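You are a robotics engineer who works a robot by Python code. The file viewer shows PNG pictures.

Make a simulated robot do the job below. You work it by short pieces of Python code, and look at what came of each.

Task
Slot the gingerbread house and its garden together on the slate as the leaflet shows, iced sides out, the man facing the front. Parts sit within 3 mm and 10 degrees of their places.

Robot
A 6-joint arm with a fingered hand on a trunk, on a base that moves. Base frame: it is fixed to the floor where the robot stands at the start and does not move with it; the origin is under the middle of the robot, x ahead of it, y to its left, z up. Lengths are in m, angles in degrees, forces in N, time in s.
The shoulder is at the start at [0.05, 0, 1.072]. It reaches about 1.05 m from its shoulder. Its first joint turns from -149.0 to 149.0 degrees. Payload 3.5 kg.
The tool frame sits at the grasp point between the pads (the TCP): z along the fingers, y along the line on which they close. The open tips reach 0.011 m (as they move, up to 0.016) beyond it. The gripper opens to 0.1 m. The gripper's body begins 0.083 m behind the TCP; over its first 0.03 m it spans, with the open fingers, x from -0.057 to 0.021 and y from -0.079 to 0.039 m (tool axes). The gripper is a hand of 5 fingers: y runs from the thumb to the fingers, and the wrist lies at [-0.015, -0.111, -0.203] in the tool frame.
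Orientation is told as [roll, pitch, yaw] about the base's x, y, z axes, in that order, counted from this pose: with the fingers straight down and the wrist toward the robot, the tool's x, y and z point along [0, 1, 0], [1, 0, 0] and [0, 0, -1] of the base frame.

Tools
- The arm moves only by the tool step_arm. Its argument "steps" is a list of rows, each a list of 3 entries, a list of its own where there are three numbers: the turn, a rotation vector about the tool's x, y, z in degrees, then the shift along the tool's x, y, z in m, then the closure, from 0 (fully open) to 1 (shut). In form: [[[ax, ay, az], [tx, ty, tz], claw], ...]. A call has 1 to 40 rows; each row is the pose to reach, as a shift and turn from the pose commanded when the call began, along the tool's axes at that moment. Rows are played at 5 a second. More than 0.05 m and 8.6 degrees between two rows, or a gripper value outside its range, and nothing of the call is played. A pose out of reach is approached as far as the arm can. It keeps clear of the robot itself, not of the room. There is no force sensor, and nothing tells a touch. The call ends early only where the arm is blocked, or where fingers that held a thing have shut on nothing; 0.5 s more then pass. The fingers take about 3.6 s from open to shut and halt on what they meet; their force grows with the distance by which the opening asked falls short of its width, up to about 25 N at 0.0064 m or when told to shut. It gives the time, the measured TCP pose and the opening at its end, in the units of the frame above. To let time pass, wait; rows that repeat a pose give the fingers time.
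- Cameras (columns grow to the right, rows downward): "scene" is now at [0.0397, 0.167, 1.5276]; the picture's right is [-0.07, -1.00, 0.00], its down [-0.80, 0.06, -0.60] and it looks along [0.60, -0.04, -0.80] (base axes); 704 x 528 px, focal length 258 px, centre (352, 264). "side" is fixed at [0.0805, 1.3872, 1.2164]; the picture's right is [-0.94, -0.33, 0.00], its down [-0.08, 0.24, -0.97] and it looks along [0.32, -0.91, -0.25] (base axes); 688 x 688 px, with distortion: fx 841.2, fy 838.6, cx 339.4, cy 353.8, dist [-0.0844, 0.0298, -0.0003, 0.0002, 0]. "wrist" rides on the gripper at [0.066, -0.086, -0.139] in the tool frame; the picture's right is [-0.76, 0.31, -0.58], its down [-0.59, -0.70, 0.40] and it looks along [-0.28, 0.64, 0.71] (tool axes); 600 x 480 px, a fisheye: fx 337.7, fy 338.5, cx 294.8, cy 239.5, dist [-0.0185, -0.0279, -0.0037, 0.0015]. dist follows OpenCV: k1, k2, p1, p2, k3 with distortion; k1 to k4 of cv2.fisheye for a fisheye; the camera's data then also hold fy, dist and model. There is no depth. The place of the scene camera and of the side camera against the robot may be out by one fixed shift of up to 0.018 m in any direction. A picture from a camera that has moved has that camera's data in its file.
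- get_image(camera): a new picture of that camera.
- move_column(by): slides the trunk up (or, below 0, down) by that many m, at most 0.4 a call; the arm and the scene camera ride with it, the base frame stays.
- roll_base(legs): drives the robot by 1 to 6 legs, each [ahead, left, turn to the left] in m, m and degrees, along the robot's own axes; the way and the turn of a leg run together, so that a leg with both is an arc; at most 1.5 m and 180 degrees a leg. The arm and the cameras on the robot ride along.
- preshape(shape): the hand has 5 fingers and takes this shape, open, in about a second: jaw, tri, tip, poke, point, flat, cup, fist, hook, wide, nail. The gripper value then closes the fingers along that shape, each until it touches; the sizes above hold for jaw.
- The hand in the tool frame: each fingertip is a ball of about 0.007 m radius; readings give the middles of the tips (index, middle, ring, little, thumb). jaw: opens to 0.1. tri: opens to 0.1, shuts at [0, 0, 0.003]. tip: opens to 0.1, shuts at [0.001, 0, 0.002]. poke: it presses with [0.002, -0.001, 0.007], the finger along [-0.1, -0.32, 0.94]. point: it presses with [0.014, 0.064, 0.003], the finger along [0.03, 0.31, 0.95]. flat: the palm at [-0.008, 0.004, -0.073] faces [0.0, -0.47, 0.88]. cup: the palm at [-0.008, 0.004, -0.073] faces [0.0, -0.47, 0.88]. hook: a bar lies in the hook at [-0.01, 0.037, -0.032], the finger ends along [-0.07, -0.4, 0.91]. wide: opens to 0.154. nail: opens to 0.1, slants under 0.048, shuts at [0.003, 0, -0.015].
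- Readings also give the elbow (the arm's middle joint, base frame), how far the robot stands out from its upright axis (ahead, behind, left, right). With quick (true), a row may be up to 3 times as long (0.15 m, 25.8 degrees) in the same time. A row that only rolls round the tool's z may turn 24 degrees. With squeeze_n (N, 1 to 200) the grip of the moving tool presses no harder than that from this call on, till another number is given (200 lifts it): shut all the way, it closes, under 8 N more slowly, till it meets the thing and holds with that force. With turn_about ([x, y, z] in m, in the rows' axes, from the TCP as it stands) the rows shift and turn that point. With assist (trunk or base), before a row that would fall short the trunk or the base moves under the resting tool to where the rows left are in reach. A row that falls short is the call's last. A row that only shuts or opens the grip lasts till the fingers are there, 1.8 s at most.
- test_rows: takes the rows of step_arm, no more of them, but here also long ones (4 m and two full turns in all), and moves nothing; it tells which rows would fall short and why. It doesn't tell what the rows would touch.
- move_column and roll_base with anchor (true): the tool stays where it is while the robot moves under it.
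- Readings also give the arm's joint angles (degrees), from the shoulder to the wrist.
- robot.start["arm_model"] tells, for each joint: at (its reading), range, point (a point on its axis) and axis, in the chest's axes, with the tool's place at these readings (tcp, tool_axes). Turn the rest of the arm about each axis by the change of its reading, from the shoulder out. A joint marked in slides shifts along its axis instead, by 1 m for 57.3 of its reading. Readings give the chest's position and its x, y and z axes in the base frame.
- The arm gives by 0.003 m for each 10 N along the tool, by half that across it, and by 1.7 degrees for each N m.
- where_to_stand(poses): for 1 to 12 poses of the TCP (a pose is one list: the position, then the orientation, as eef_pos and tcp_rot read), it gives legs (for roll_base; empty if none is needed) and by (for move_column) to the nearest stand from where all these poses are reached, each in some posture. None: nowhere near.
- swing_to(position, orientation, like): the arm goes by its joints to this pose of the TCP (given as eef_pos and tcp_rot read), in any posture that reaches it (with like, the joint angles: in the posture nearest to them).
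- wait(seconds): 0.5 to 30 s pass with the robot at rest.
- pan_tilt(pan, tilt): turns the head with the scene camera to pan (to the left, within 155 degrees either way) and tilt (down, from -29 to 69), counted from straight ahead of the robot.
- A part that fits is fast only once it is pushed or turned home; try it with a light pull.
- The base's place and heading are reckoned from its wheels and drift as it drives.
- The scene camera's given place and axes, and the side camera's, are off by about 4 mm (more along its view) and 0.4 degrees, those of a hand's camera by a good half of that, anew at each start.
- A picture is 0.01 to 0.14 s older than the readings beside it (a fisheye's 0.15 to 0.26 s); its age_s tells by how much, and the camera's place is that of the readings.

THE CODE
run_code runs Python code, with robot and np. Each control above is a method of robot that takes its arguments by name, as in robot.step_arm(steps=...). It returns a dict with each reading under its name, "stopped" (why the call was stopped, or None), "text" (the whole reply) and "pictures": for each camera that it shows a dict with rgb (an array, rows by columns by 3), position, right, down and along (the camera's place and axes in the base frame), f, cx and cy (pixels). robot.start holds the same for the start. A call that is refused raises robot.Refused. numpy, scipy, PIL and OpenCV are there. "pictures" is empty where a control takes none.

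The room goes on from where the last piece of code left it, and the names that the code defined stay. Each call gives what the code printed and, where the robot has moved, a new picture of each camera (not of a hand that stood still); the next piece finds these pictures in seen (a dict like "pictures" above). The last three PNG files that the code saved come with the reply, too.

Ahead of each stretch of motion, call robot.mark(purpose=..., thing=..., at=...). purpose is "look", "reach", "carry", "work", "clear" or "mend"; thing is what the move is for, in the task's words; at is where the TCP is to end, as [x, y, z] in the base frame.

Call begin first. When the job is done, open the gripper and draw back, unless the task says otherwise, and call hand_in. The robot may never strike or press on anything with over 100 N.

Request:
begin()

```text
The code runs in /workdir/runs/start0.
clock: 0.0
eef_pos: [0.2656, 0.5424, 1.064]
tcp_rot: [0.0, 0.0, 0.0]
finger_gap: 0.0998
shape: jaw
fingertips: [[0.0057, 0.0553, 0.0003], [-0.0106, 0.057, 0.0043], [-0.0278, 0.0578, 0.0], [-0.0428, 0.0529, -0.021], [0.0, -0.0578, 0.0028]]
joint angles: [-78.7, 110.1, 0.0, 5.2, -36.7, -99.4, 69.0]
elbow: [0.1374, 0.435, 1.2324]
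trunk travel left (down, up): [-0.567, 0.143]
robot x, y, heading: [0.001, 0.0005, -0.0]
stands out: [0.336, 0.31, 0.628, 0.31]
chest position: [0.001, 0.0014, 1.0716]
chest axes: [[1.0, 0.0, 0.0003], [0.0, 1.0, -0.0019], [-0.0003, 0.0019, 1.0]]
head pan, tilt: [-4.1, 53.3]
at 0 s; pictures: scene, wrist, side
```

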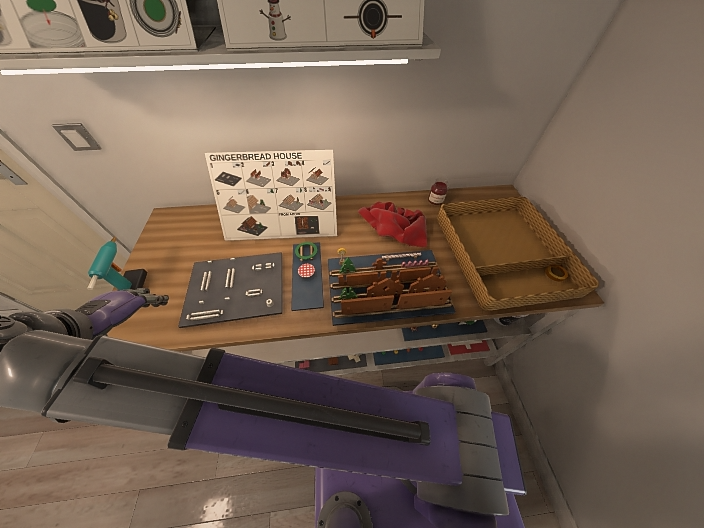

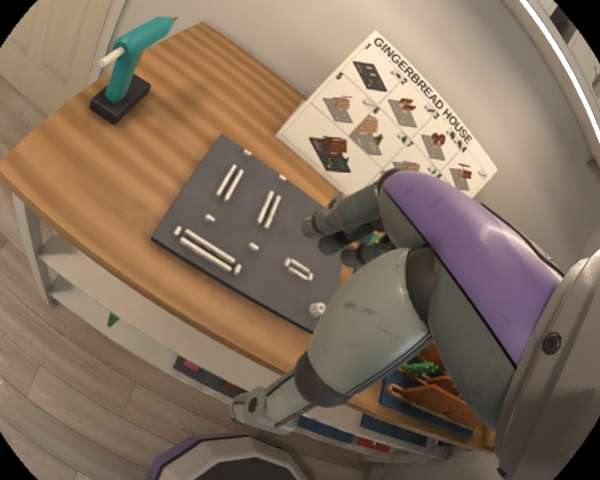

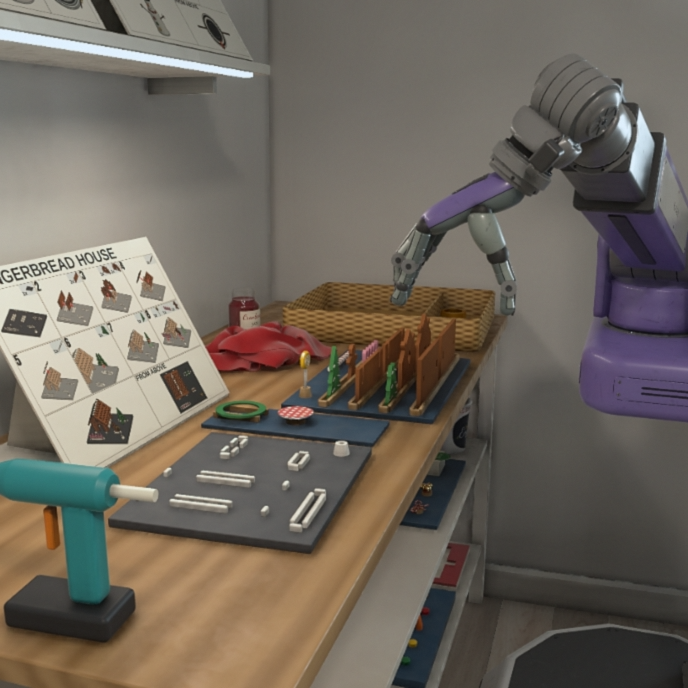

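```python
import cv2, os, json
from PIL import Image
print(os.getcwd())
print({k:(v if k not in('pictures',) else list(v)) for k,v in robot.start.items()})
for c,p in robot.start['pictures'].items():
    print(c,{k:(v if k!='rgb' else v.shape) for k,v in p.items()})
def crop(p,box,s,name):
    im=p['rgb'] if isinstance(p,dict) else p
    x0,y0,x1,y1=box
    c=cv2.resize(im[y0:y1,x0:x1],None,fx=s,fy=s,interpolation=cv2.INTER_CUBIC)
    Image.fromarray(c).save(name)
P0=robot.start['pictures']
crop(P0['scene'],(195,140,350,250),8,'a.png')
crop(P0['side'],(0,225,240,475),5,'b.png')
crop(P0['side'],(190,300,480,470),5,'c.png')
```

```text
/workdir/runs/start0
{'stopped': None, 'text': 'clock: 0.0\neef_pos: [0.2656, 0.5424, 1.064]\ntcp_rot: [0.0, 0.0, 0.0]\nfinger_gap: 0.0998\nshape: jaw\nfingertips: [[0.0057, 0.0553, 0.0003], [-0.0106, 0.057, 0.0043], [-0.0278, 0.0578, 0.0], [-0.0428, 0.0529, -0.021], [0.0, -0.0578, 0.0028]]\njoint angles: [-78.7, 110.1, 0.0, 5.2, -36.7, -99.4, 69.0]\nelbow: [0.1374, 0.435, 1.2324]\ntrunk travel left (down, up): [-0.567, 0.143]\nrobot x, y, heading: [0.001, 0.0005, -0.0]\nstands out: [0.336, 0.31, 0.628, 0.31]\nchest position: [0.001, 0.0014, 1.0716]\nchest axes: [[1.0, 0.0, 0.0003], [0.0, 1.0, -0.0019], [-0.0003, 0.0019, 1.0]]\nhead pan, tilt: [-4.1, 53.3]', 'clock': 0.0, 'eef_pos': [0.2656, 0.5424, 1.064], 'tcp_rot': [0.0, 0.0, 0.0], 'finger_gap': 0.0998, 'shape': 'jaw', 'fingertips': [[0.0057, 0.0553, 0.0003], [-0.0106, 0.057, 0.0043], [-0.0278, 0.0578, 0.0], [-0.0428, 0.0529, -0.021], [0.0, -0.0578, 0.0028]], 'joint angles': [-78.7, 110.1, 0.0, 5.2, -36.7, -99.4, 69.0], 'elbow': [0.1374, 0.435, 1.2324], 'trunk travel left (down, up)': [-0.567, 0.143], 'robot x, y, heading': [0.001, 0.0005, -0.0], 'stands out': [0.336, 0.31, 0.628, 0.31],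 'chest position': [0.001, 0.0014, 1.0716], 'chest axes': [[1.0, 0.0, 0.0003], [0.0, 1.0, -0.0019], [-0.0003, 0.0019, 1.0]], 'head pan, tilt': [-4.1, 53.3], 'pictures': ['scene', 'wrist', 'side'], 'arm_model': {'at': [-78.74, 110.14, 0.0, 5.2, -36.73, -99.44, 69.05], 'range': [[-147.0, 147.0], [38.0, 138.0], [0.0, 0.0], [0.0, 19.0], [-164.0, 164.0], [-115.0, 115.0], [-172.0, 172.0]], 'point': [[0.0503, -0.0018, -0.1297], [0.0503, -0.0021, 0.0003], [0.1163, 0.3292, 0.1248], [0.1366, 0.4311, 0.1632], [0.1366, 0.4311, 0.1632], [0.155, 0.5232, 0.1978], [0.1941, 0.5233, 0.1458]], 'axis': [[-0.0003, 0.0019, -1.0], [0.9808, -0.1952, -0.0006], [0.0, 0.0, 0.0], [0.1834, 0.9202, 0.346], [0.1834, 0.9202, 0.346], [0.746, -0.3595, 0.5606], [0.6014, 0.0023, -0.7989]], 'slides': [False, False, False, True, False, False, False], 'tcp': [0.2661, 0.5387, -0.0052], 'tool_axes': [[0.0002, 1.0, 0.003], [1.0, -0.0002, -0.0005], [-0.0005, 0.003, -1.0]]}}
scene {'position': array([0.0397, 0.167 , 1.5276]), 'right': array([-0.0706, -0.9975,  0.0019]), 'down': array([-0.7998,  0.0555, -0.5977]), 'along': array([ 0.5961, -0.0438, -0.8017]), 'f': 258.0, 'cx': 352.0, 'cy': 264.0, 'age_s': 0.037, 'rgb': (528, 704, 3)}
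wrist {'position': array([0.1786, 0.6076, 1.2025]), 'right': array([ 0.3072, -0.7565,  0.5775]), 'down': array([-0.7042, -0.5889, -0.3967]), 'along': array([ 0.6401, -0.2848, -0.7135]), 'f': 337.7, 'cx': 294.8, 'cy': 239.5, 'fy': 338.5, 'dist': array([-0.0185, -0.0279, -0.0037,  0.0015]), 'model': 'fisheye', 'age_s': 0.245, 'rgb': (480, 600, 3)}
side {'position': array([0.0805, 1.3872, 1.2164]), 'right': array([-0.943 , -0.3328,  0.    ]), 'down': array([-0.0832,  0.2358, -0.9682]), 'along': array([ 0.3223, -0.913 , -0.25  ]), 'f': 841.2, 'cx': 339.4, 'cy': 353.8, 'fy': 838.6, 'dist': array([-0.0844,  0.0298, -0.0003,  0.0002,  0.    ]), 'model': 'radial', 'age_s': 0.066, 'rgb': (688, 688, 3)}
at 0 s; pictures: a.png, b.png, c.png
```

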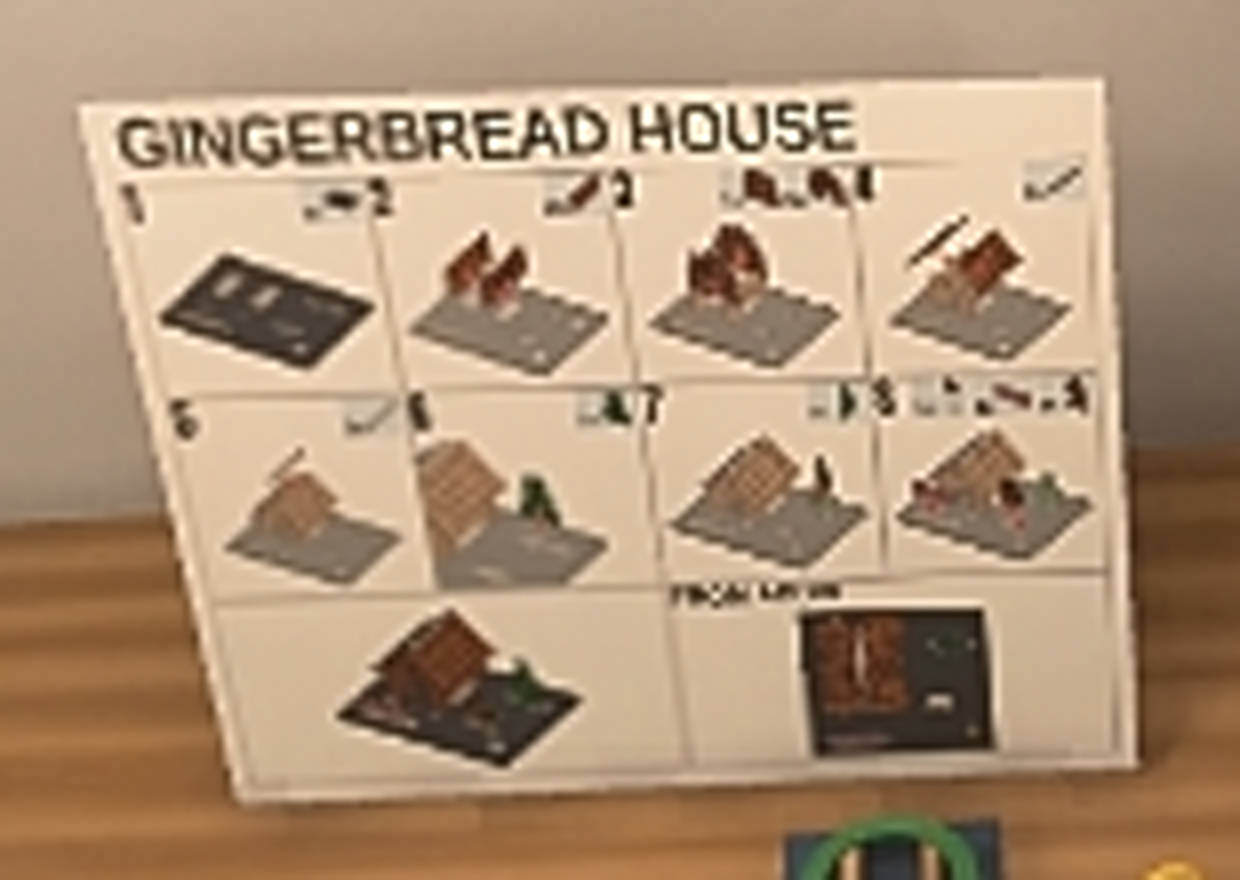

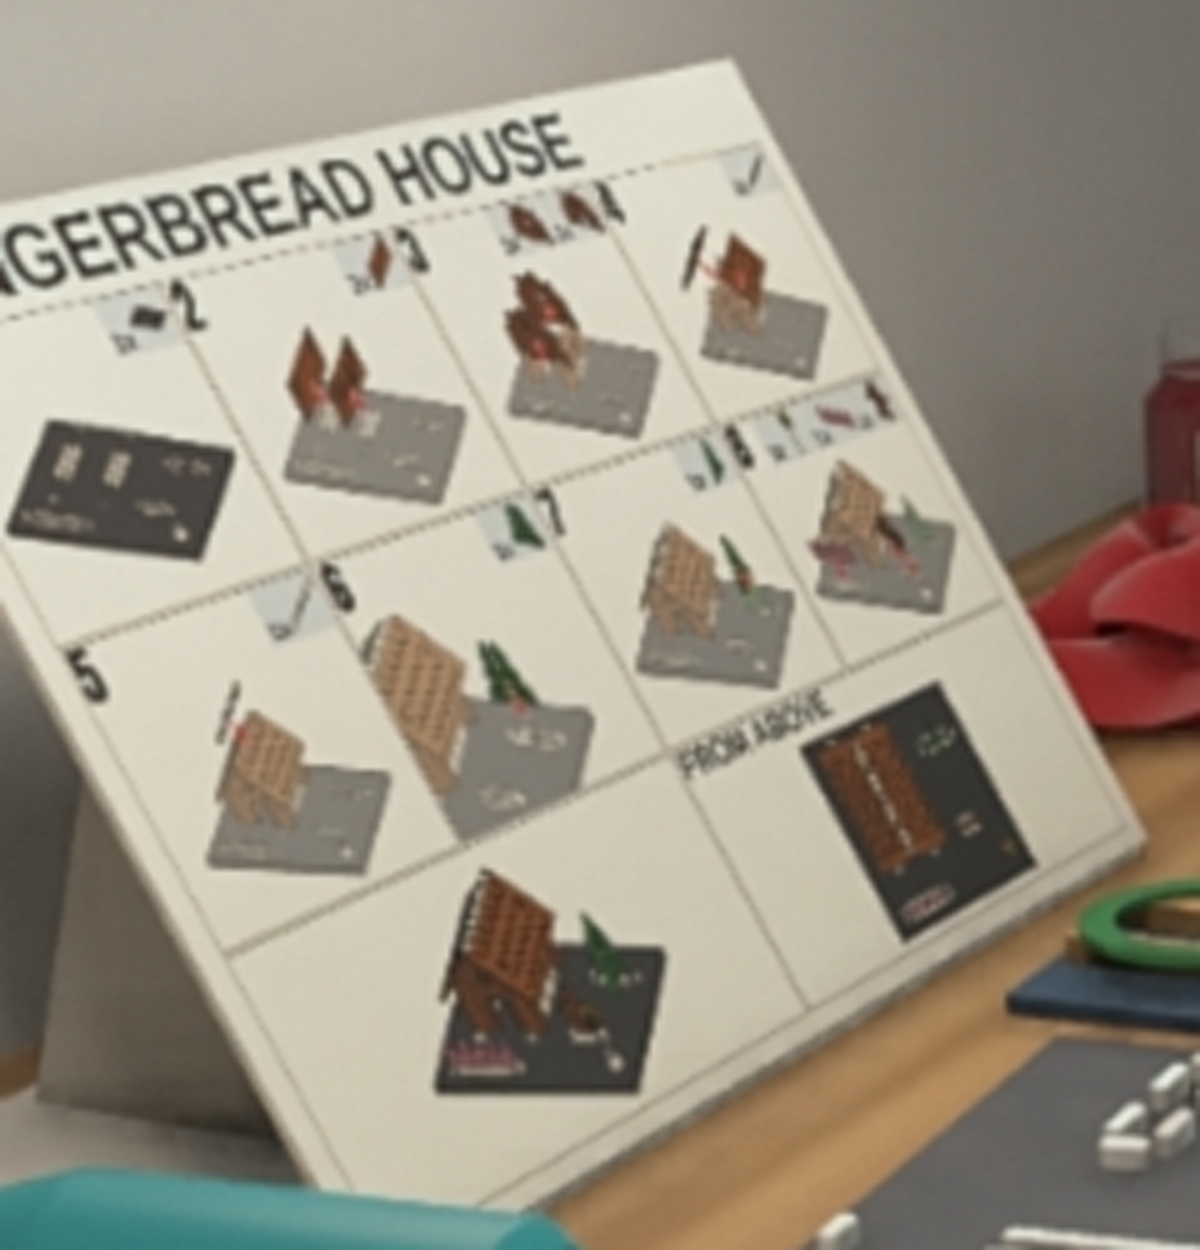

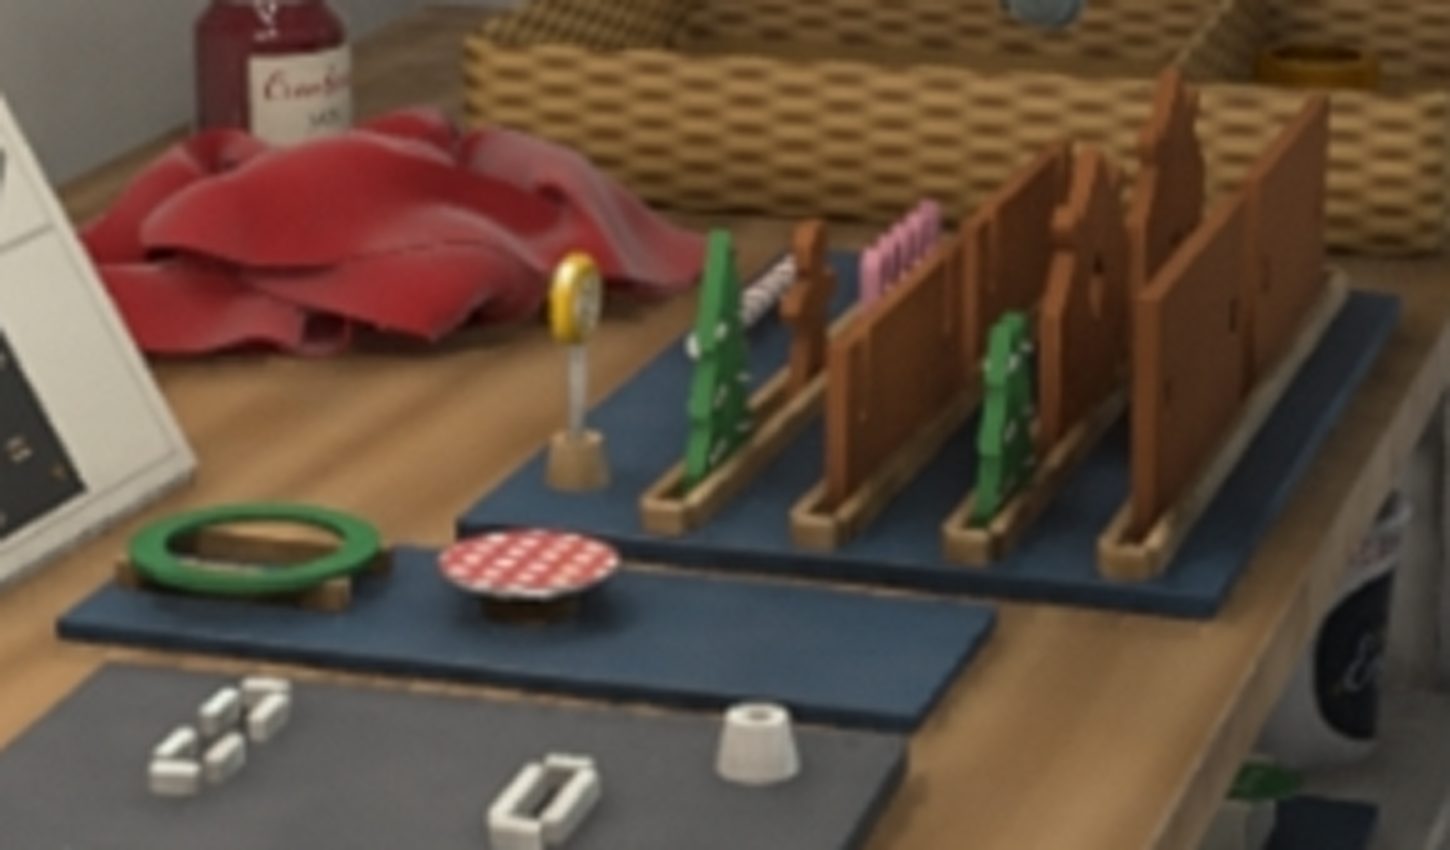

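```python
crop(P0['scene'],(320,235,465,335),9,'a.png')
crop(P0['scene'],(170,235,330,335),8,'b.png')
crop(P0['wrist'],(270,20,510,210),5,'c.png')
```

```text
at 0 s; pictures: a.png, b.png, c.png
```

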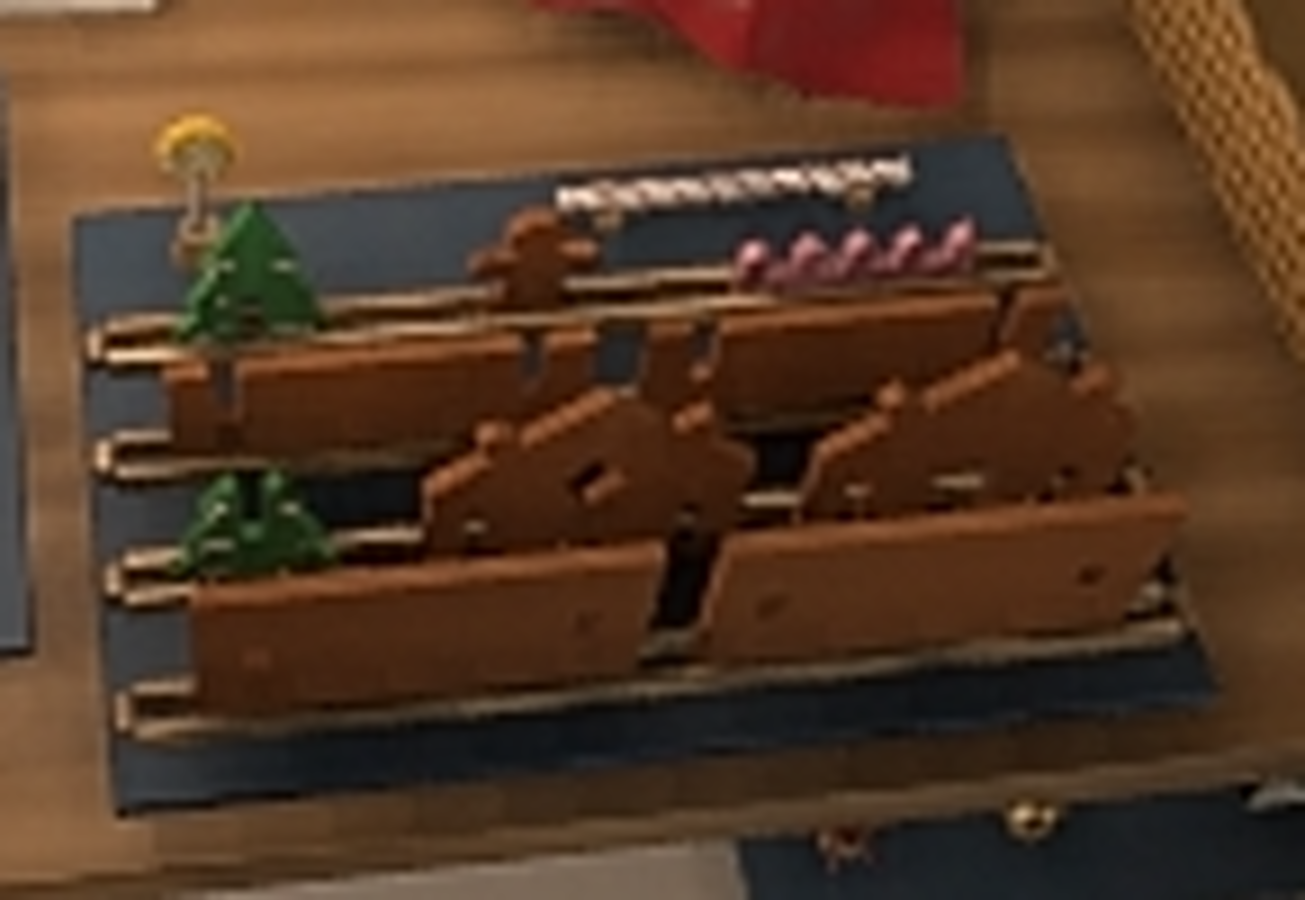

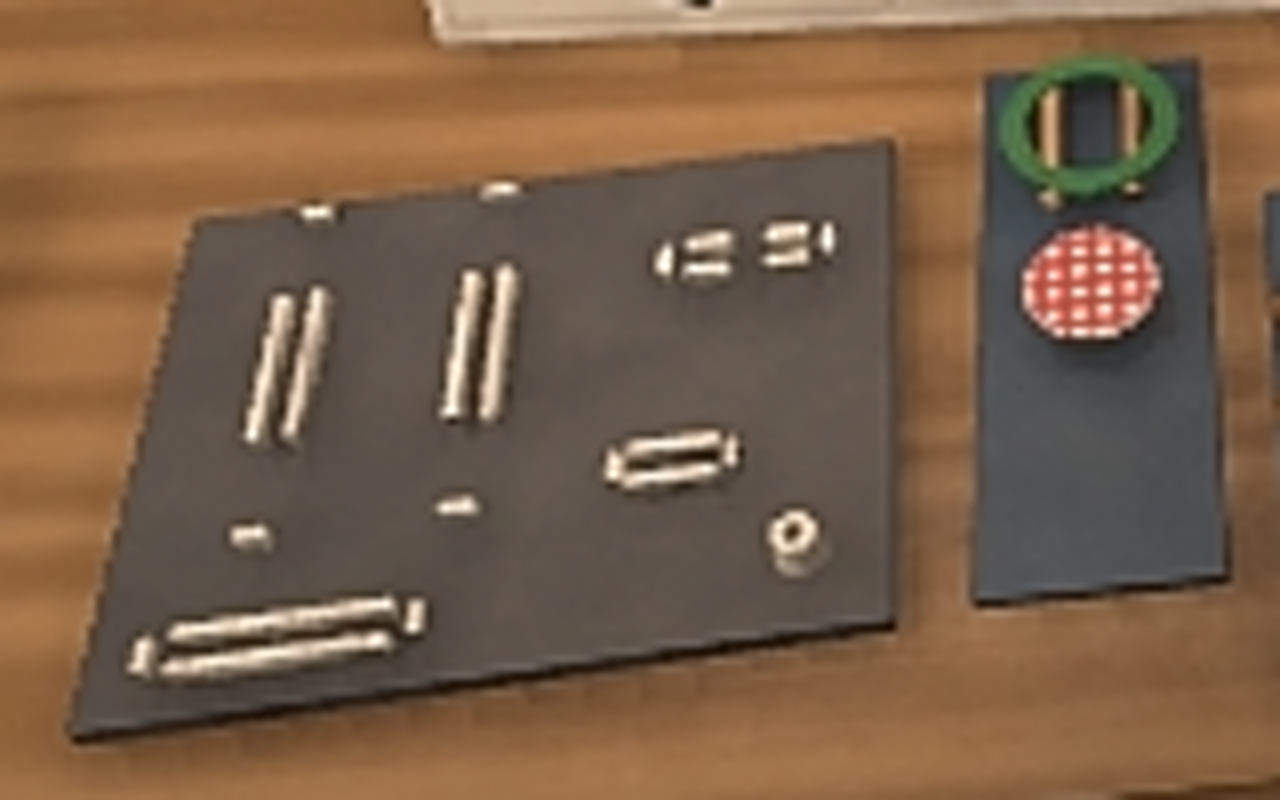

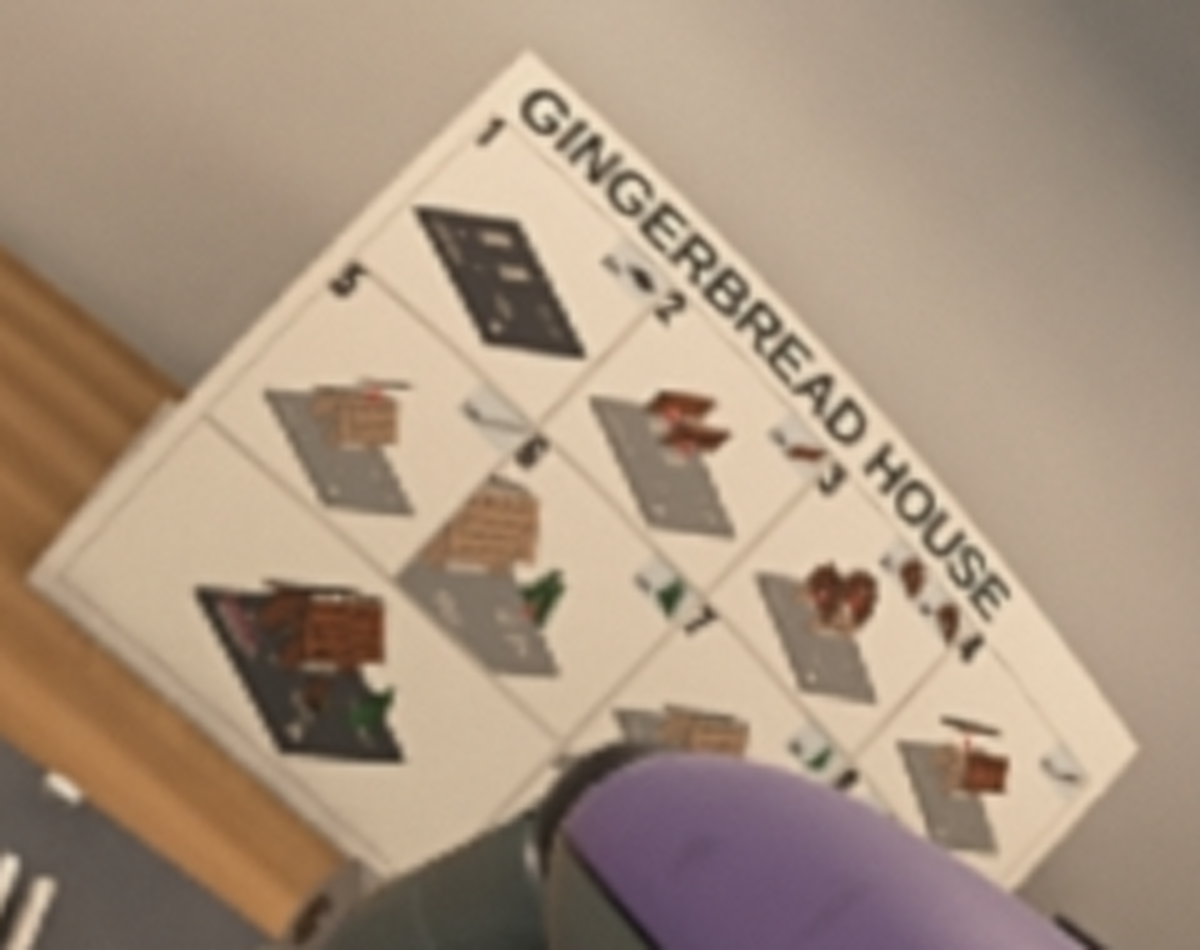

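```python
lib = r'''
import numpy as np, cv2
from PIL import Image
from scipy.spatial.transform import Rotation as Rot
from scipy.optimize import least_squares
np.set_printoptions(precision=4,suppress=True,linewidth=160)
def camR(p):
    M=np.array([p['right'],p['down'],p['along']],float).T
    u,s,vt=np.linalg.svd(M); return u@vt
def projc(p,X):
    X=np.atleast_2d(X); x=X[:,0]; y=X[:,1]; z=X[:,2]
    m=p.get('model'); fy=p.get('fy',p['f'])
    if m=='fisheye':
        k=p['dist']; r=np.hypot(x,y)+1e-12; th=np.arctan2(r,z)
        td=th*(1+k[0]*th**2+k[1]*th**4+k[2]*th**6+k[3]*th**8)
        a=x/r*td; b=y/r*td
    elif m=='radial':
        k1,k2,p1,p2,k3=p['dist']; a0=x/z;b0=y/z;r2=a0*a0+b0*b0; c=1+k1*r2+k2*r2*r2+k3*r2**3
        a=a0*c+2*p1*a0*b0+p2*(r2+2*a0*a0); b=b0*c+p1*(r2+2*b0*b0)+2*p2*a0*b0
    else: a=x/z;b=y/z
    return np.stack([p['f']*a+p['cx'],fy*b+p['cy']],1)
def proj(p,X):
    return projc(p,(np.atleast_2d(X)-p['position'])@camR(p))
def rayc(p,uv):
    uv=np.atleast_2d(np.array(uv,float)); fy=p.get('fy',p['f']); m=p.get('model')
    a=(uv[:,0]-p['cx'])/p['f']; b=(uv[:,1]-p['cy'])/fy
    if m=='fisheye':
        k=p['dist']; td=np.hypot(a,b)+1e-12; th=td.copy()
        for i in range(30):
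            f=th*(1+k[0]*th**2+k[1]*th**4+k[2]*th**6+k[3]*th**8)-td
            th-=f/(1+3*k[0]*th**2+5*k[1]*th**4+7*k[2]*th**6+9*k[3]*th**8)
        d=np.stack([a/td*np.sin(th),b/td*np.sin(th),np.cos(th)],1)
    else:
        x=a.copy();y=b.copy()
        if m=='radial':
            k1,k2,p1,p2,k3=p['dist']
            for i in range(30):
                r2=x*x+y*y;c=1+k1*r2+k2*r2*r2+k3*r2**3
                x,y=(a-2*p1*x*y-p2*(r2+2*x*x))/c,(b-p1*(r2+2*y*y)-2*p2*x*y)/c
        d=np.stack([x,y,np.ones_like(x)],1); d/=np.linalg.norm(d,axis=1)[:,None]
    return d
def ray(p,uv): return rayc(p,uv)@camR(p).T
def onplane(p,uv,P,n):
    d=ray(p,uv); n=np.array(n,float); t=((np.array(P)-p['position'])@n)/(d@n)
    r=p['position']+d*t[:,None]; return r[0] if len(r)==1 else r
def onz(p,uv,z): return onplane(p,uv,[0,0,z],[0,0,1])
def tri(obs):
    A=np.zeros((3,3));b=np.zeros(3)
    for p,uv in obs:
        d=ray(p,uv)[0]; M=np.eye(3)-np.outer(d,d); A+=M;b+=M@p['position']
    X=np.linalg.solve(A,b)
    f=lambda X:np.concatenate([proj(p,X)[0]-uv for p,uv in obs])
    r=least_squares(f,X); return r.x,r.fun
def zoom(p,box,s,name=None,grid=10,lines=None,pts=None,gain=1.0):
    """enlarged crop; tick labels are pixel-centre coordinates"""
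    im=p['rgb'] if isinstance(p,dict) else p
    x0,y0,x1,y1=[int(v) for v in box]; x0=max(x0,0);y0=max(y0,0)
    c=cv2.resize(np.ascontiguousarray(im[y0:y1,x0:x1]),None,fx=s,fy=s,interpolation=cv2.INTER_CUBIC)
    if gain!=1: c=(255*(c/255.)**(1/gain)).astype(np.uint8)
    T=lambda uv:(np.atleast_2d(uv)-[x0,y0]+0.5)*s-0.5
    if lines:
        for L,col in lines:
            q=T(L)
            if np.all(np.abs(q)<1e5): cv2.polylines(c,[np.round(q*16).astype(np.int32)],False,col,1,cv2.LINE_AA,4)
    if pts is not None:
        for q in T(pts): cv2.drawMarker(c,tuple(int(round(v)) for v in q),(0,255,255),cv2.MARKER_CROSS,11,1)
    if grid:
        for x in range((x0//grid+1)*grid,x1,grid):
            X=int(T([x,0])[0,0]); cv2.line(c,(X,0),(X,8),(255,255,0),1); cv2.putText(c,str(x),(X-12,20),0,0.4,(255,255,0),1)
            for y in range((y0//grid+1)*grid,y1,grid):
                cv2.circle(c,(X,int(T([0,y])[0,1])),1,(0,255,255),-1)
        for y in range((y0//grid+1)*grid,y1,grid):
            Y=int(T([0,y])[0,1]); cv2.line(c,(0,Y),(8,Y),(255,255,0),1); cv2.putText(c,str(y),(10,Y+4),0,0.4,(255,255,0),1)
    if name: Image.fromarray(c).save(name)
    return c
R0=np.array([[0,1,0],[1,0,0],[0,0,-1.]]).T
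def rpy2R(r): return Rot.from_euler('xyz',r,degrees=True).as_matrix()@R0
def R2rpy(R): return Rot.from_matrix(R@R0.T).as_euler('xyz',degrees=True)
def ortho(p,O,U,V,ur,vr,res=0.0002,name=None,grid=0.01,gain=1.0,lines=None):
    """rectify on plane O+u*U+v*V; u to the right, v up; labels in mm"""
    us=np.arange(ur[0],ur[1],res); vs=np.arange(vr[1],vr[0],-res)
    uu,vv=np.meshgrid(us,vs); X=np.array(O)+uu.reshape(-1,1)*np.array(U)+vv.reshape(-1,1)*np.array(V)
    q=proj(p,X).astype(np.float32).reshape(uu.shape+(2,))
    c=cv2.remap(np.ascontiguousarray(p['rgb']),q[...,0],q[...,1],cv2.INTER_CUBIC)
    if gain!=1: c=(255*(c/255.)**(1/gain)).astype(np.uint8)
    if lines:
        for L,col in lines:
            L=np.array(L); q=np.stack([(L[:,0]-ur[0])/res,(vr[1]-L[:,1])/res],1)
            cv2.polylines(c,[np.round(q*16).astype(np.int32)],False,col,1,cv2.LINE_AA,4)
    if grid:
        gu=np.arange(np.ceil(ur[0]/grid),ur[1]/grid)*grid; gv=np.arange(np.ceil(vr[0]/grid),vr[1]/grid)*grid
        for u in gu:
            x=int(round((u-ur[0])/res)); cv2.putText(c,'%d'%round(u*1000),(x-10,12),0,0.38,(255,255,0),1)
            for v in gv: cv2.circle(c,(x,int(round((vr[1]-v)/res))),1,(0,255,255),-1)
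        for v in gv: cv2.putText(c,'%d'%round(v*1000),(2,int(round((vr[1]-v)/res))+4),0,0.38,(255,255,0),1)
    if name: Image.fromarray(c).save(name)
    return c
'''
open('lib.py','w').write(lib); exec(lib)
zoom(P0['side'],(95,420,385,560),5,'a.png')
zoom(P0['wrist'],(140,120,350,340),5,'b.png')
zoom(P0['scene'],(170,235,330,335),8,'c.png')
import time
```

```text
at 0 s; pictures: a.png, b.png, c.png
```

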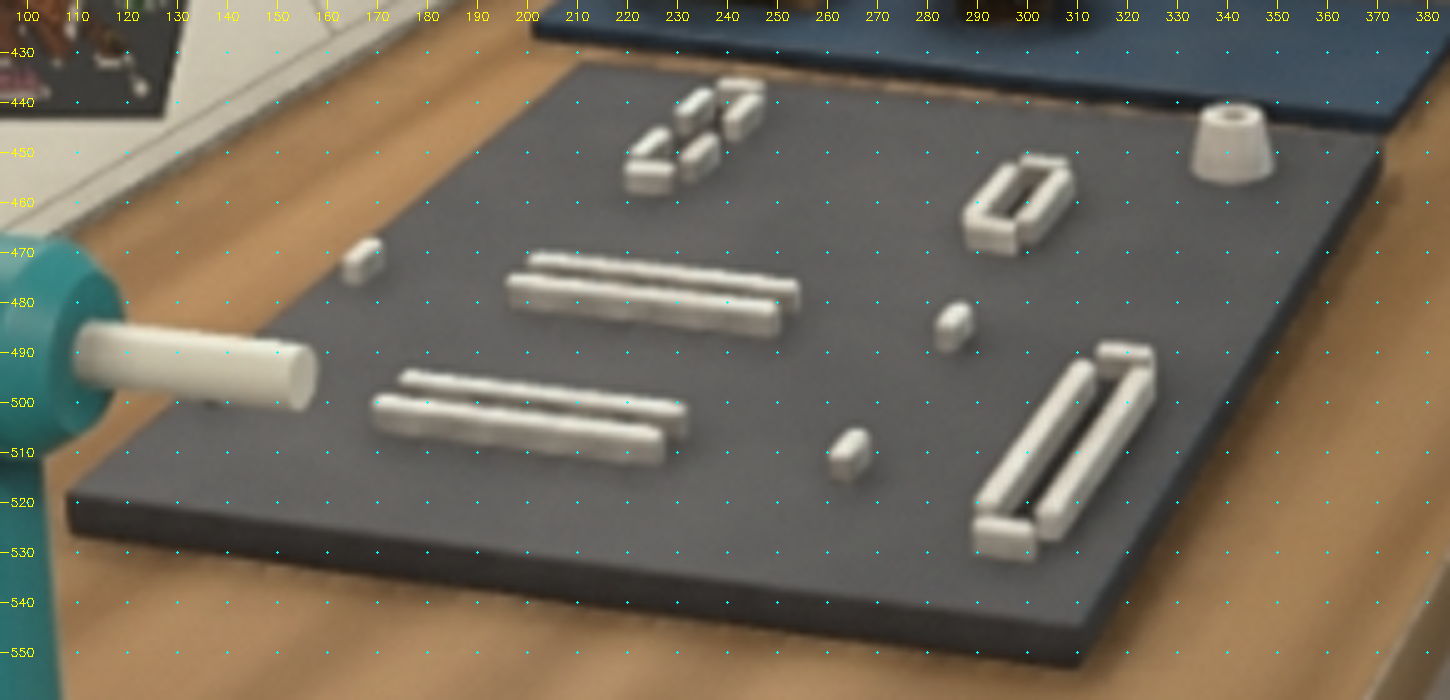

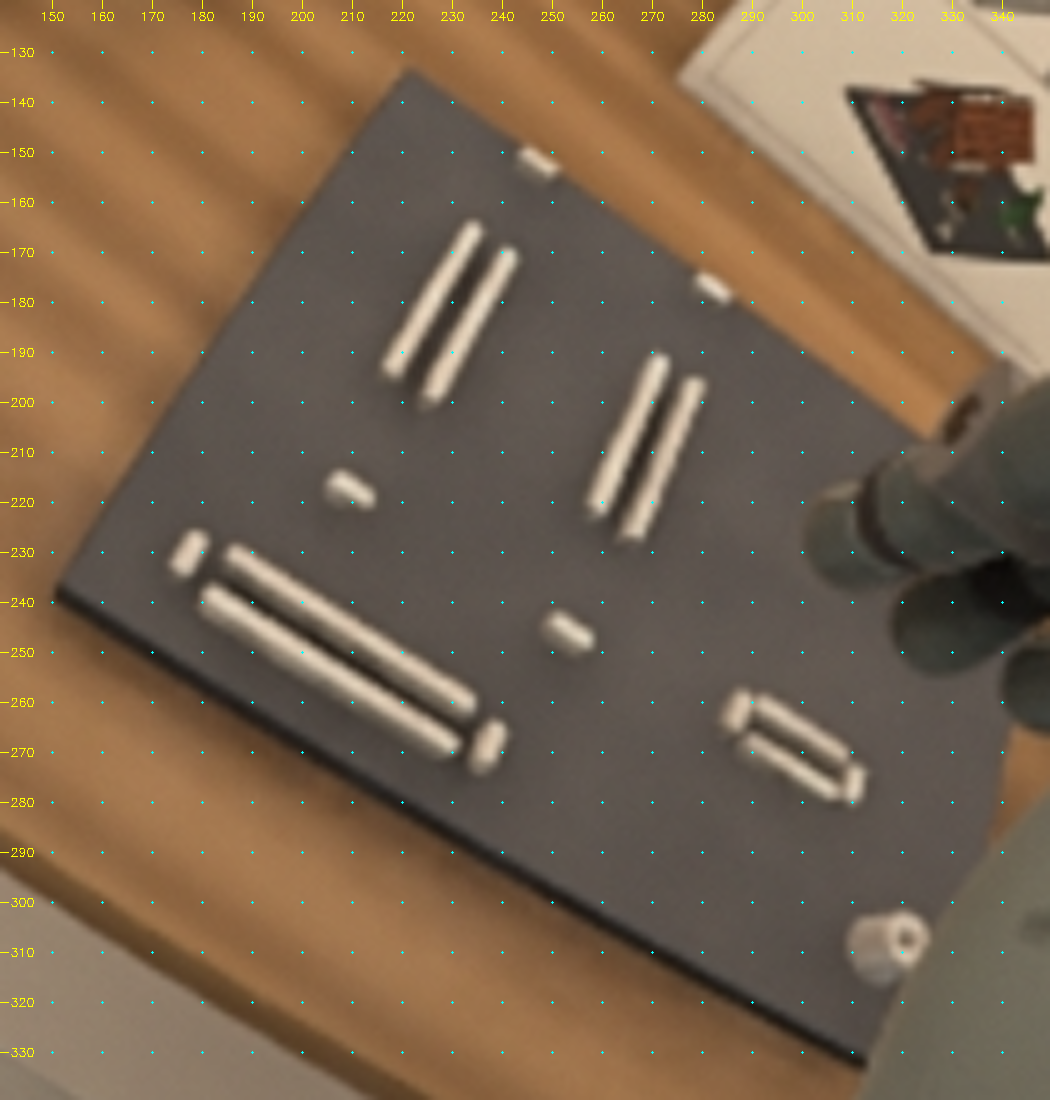

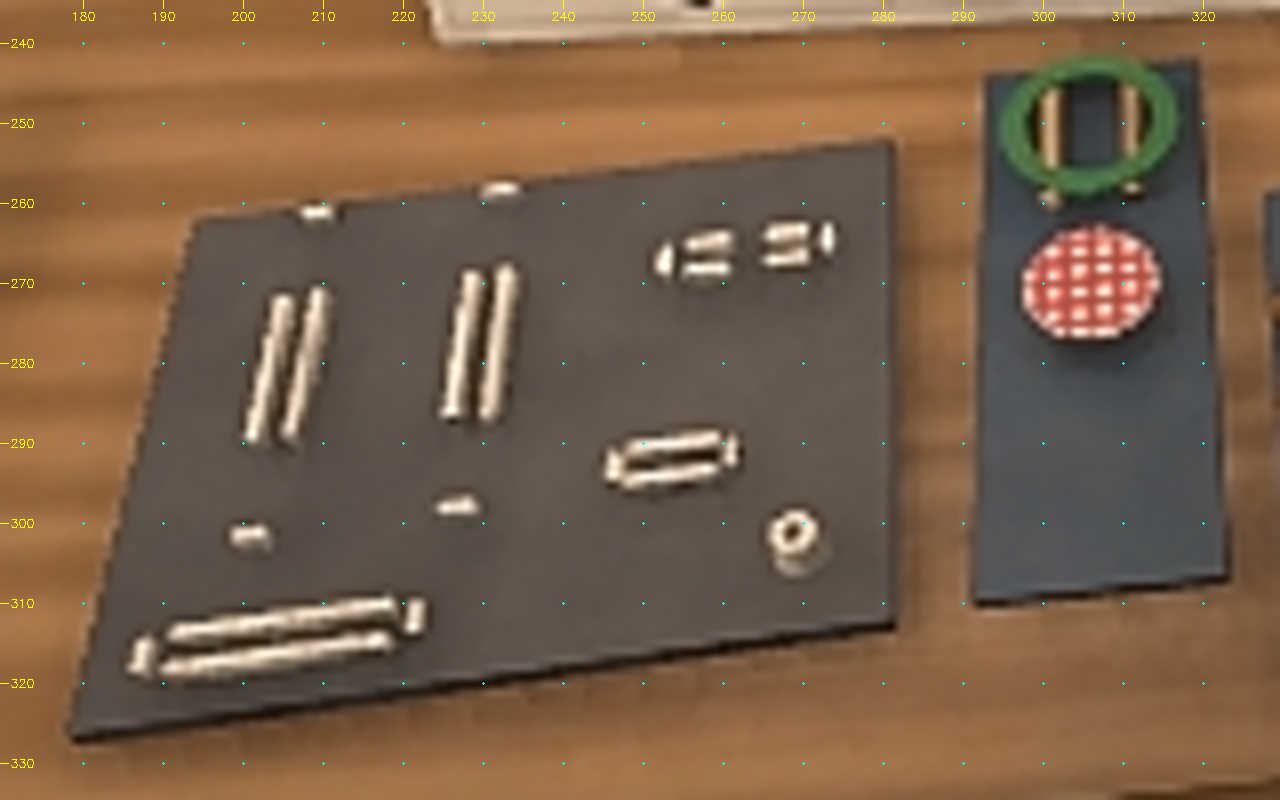

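```python
sc,sd,wr=P0['scene'],P0['side'],P0['wrist']
F0={'FL':[(178.2,326.2),(310.8,545),(150.5,236.5)],
'BL':[(194,262),(108,518),(221.3,133)],
'BR':[(281,252),(210.5,432),None],
'FR':[(281.5,312),(371.5,447),None],
'stopFL':[(200.7,301.3),(264.6,508),(210,217)],
'stopFR':[(226.6,297.7),(285.5,482.6),(253.7,245.5)],
'stopBR':[(232.1,258.2),(167.2,469.6),(282.3,177)],
'stopBL':[(209.1,261.1),None,(247.3,151.6)],
'hole':[(268.6,301.0),(341.3,442.6),(320.8,307.3)]}
for k,v in F0.items():
    o=[(c,u) for c,u in zip((sc,sd,wr),v) if u]
    X,r=tri(o); print(k,X,r)
    if len(o)==3: print('    ',tri(o[:2])[0],tri(o[1:])[0],tri(o[::2])[0])
zoom(sc,(320,235,465,335),9,'a.png')
zoom(sd,(270,300,480,430),7,'b.png')
zoom(sd,(370,170,540,330),6,'c.png')
```

```text
FL [0.3795 0.6392 0.803 ] [ 5.8956  1.217  -2.7142 -2.9702 -5.1977  1.7357]
     [0.373  0.6507 0.8069] [0.3817 0.6348 0.799 ] [0.3668 0.6325 0.8404]
BL [0.6159 0.6597 0.8048] [ 5.2737  1.5641 -1.5405 -3.001  -4.878   1.0139]
     [0.6068 0.6711 0.8086] [0.6205 0.654  0.8003] [0.5891 0.6513 0.8392]
BR [0.6347 0.3763 0.8074] [ 0.5053  2.5589 -0.7867 -0.6968]
FR [0.4    0.354  0.8061] [ 0.3717  2.4236 -0.9602 -0.5621]
stopFL [0.4548 0.5892 0.813 ] [ 5.9182  0.8383 -2.2901 -3.5357 -5.3624  1.6058]
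     [0.4471 0.6022 0.8162] [0.4582 0.5837 0.8083] [0.4375 0.5864 0.8478]
stopFR [0.4613 0.5134 0.8131] [ 5.2746  1.0813 -2.1856 -3.6754 -4.9997  1.5221]
     [0.4544 0.5258 0.8151] [0.4651 0.5069 0.8079] [0.4475 0.5153 0.8422]
stopBR [0.6166 0.5278 0.8136] [ 4.7329  1.6169 -1.3638 -3.2284 -4.5448  0.8297]
     [0.6088 0.5395 0.8158] [0.6216 0.521  0.8086] [0.5958 0.5279 0.8414]
stopBL [0.5858 0.5991 0.8452] [ 0.5727  1.4177  0.2516 -0.7096]
hole [0.436  0.3799 0.8221] [ 4.7101  0.938  -1.8533 -3.9954 -5.0143  1.1601]
     [0.4305 0.3921 0.8223] [0.4413 0.3685 0.8143] [0.4264 0.3869 0.8461]
at 0 s; pictures: a.png, b.png, c.png
```

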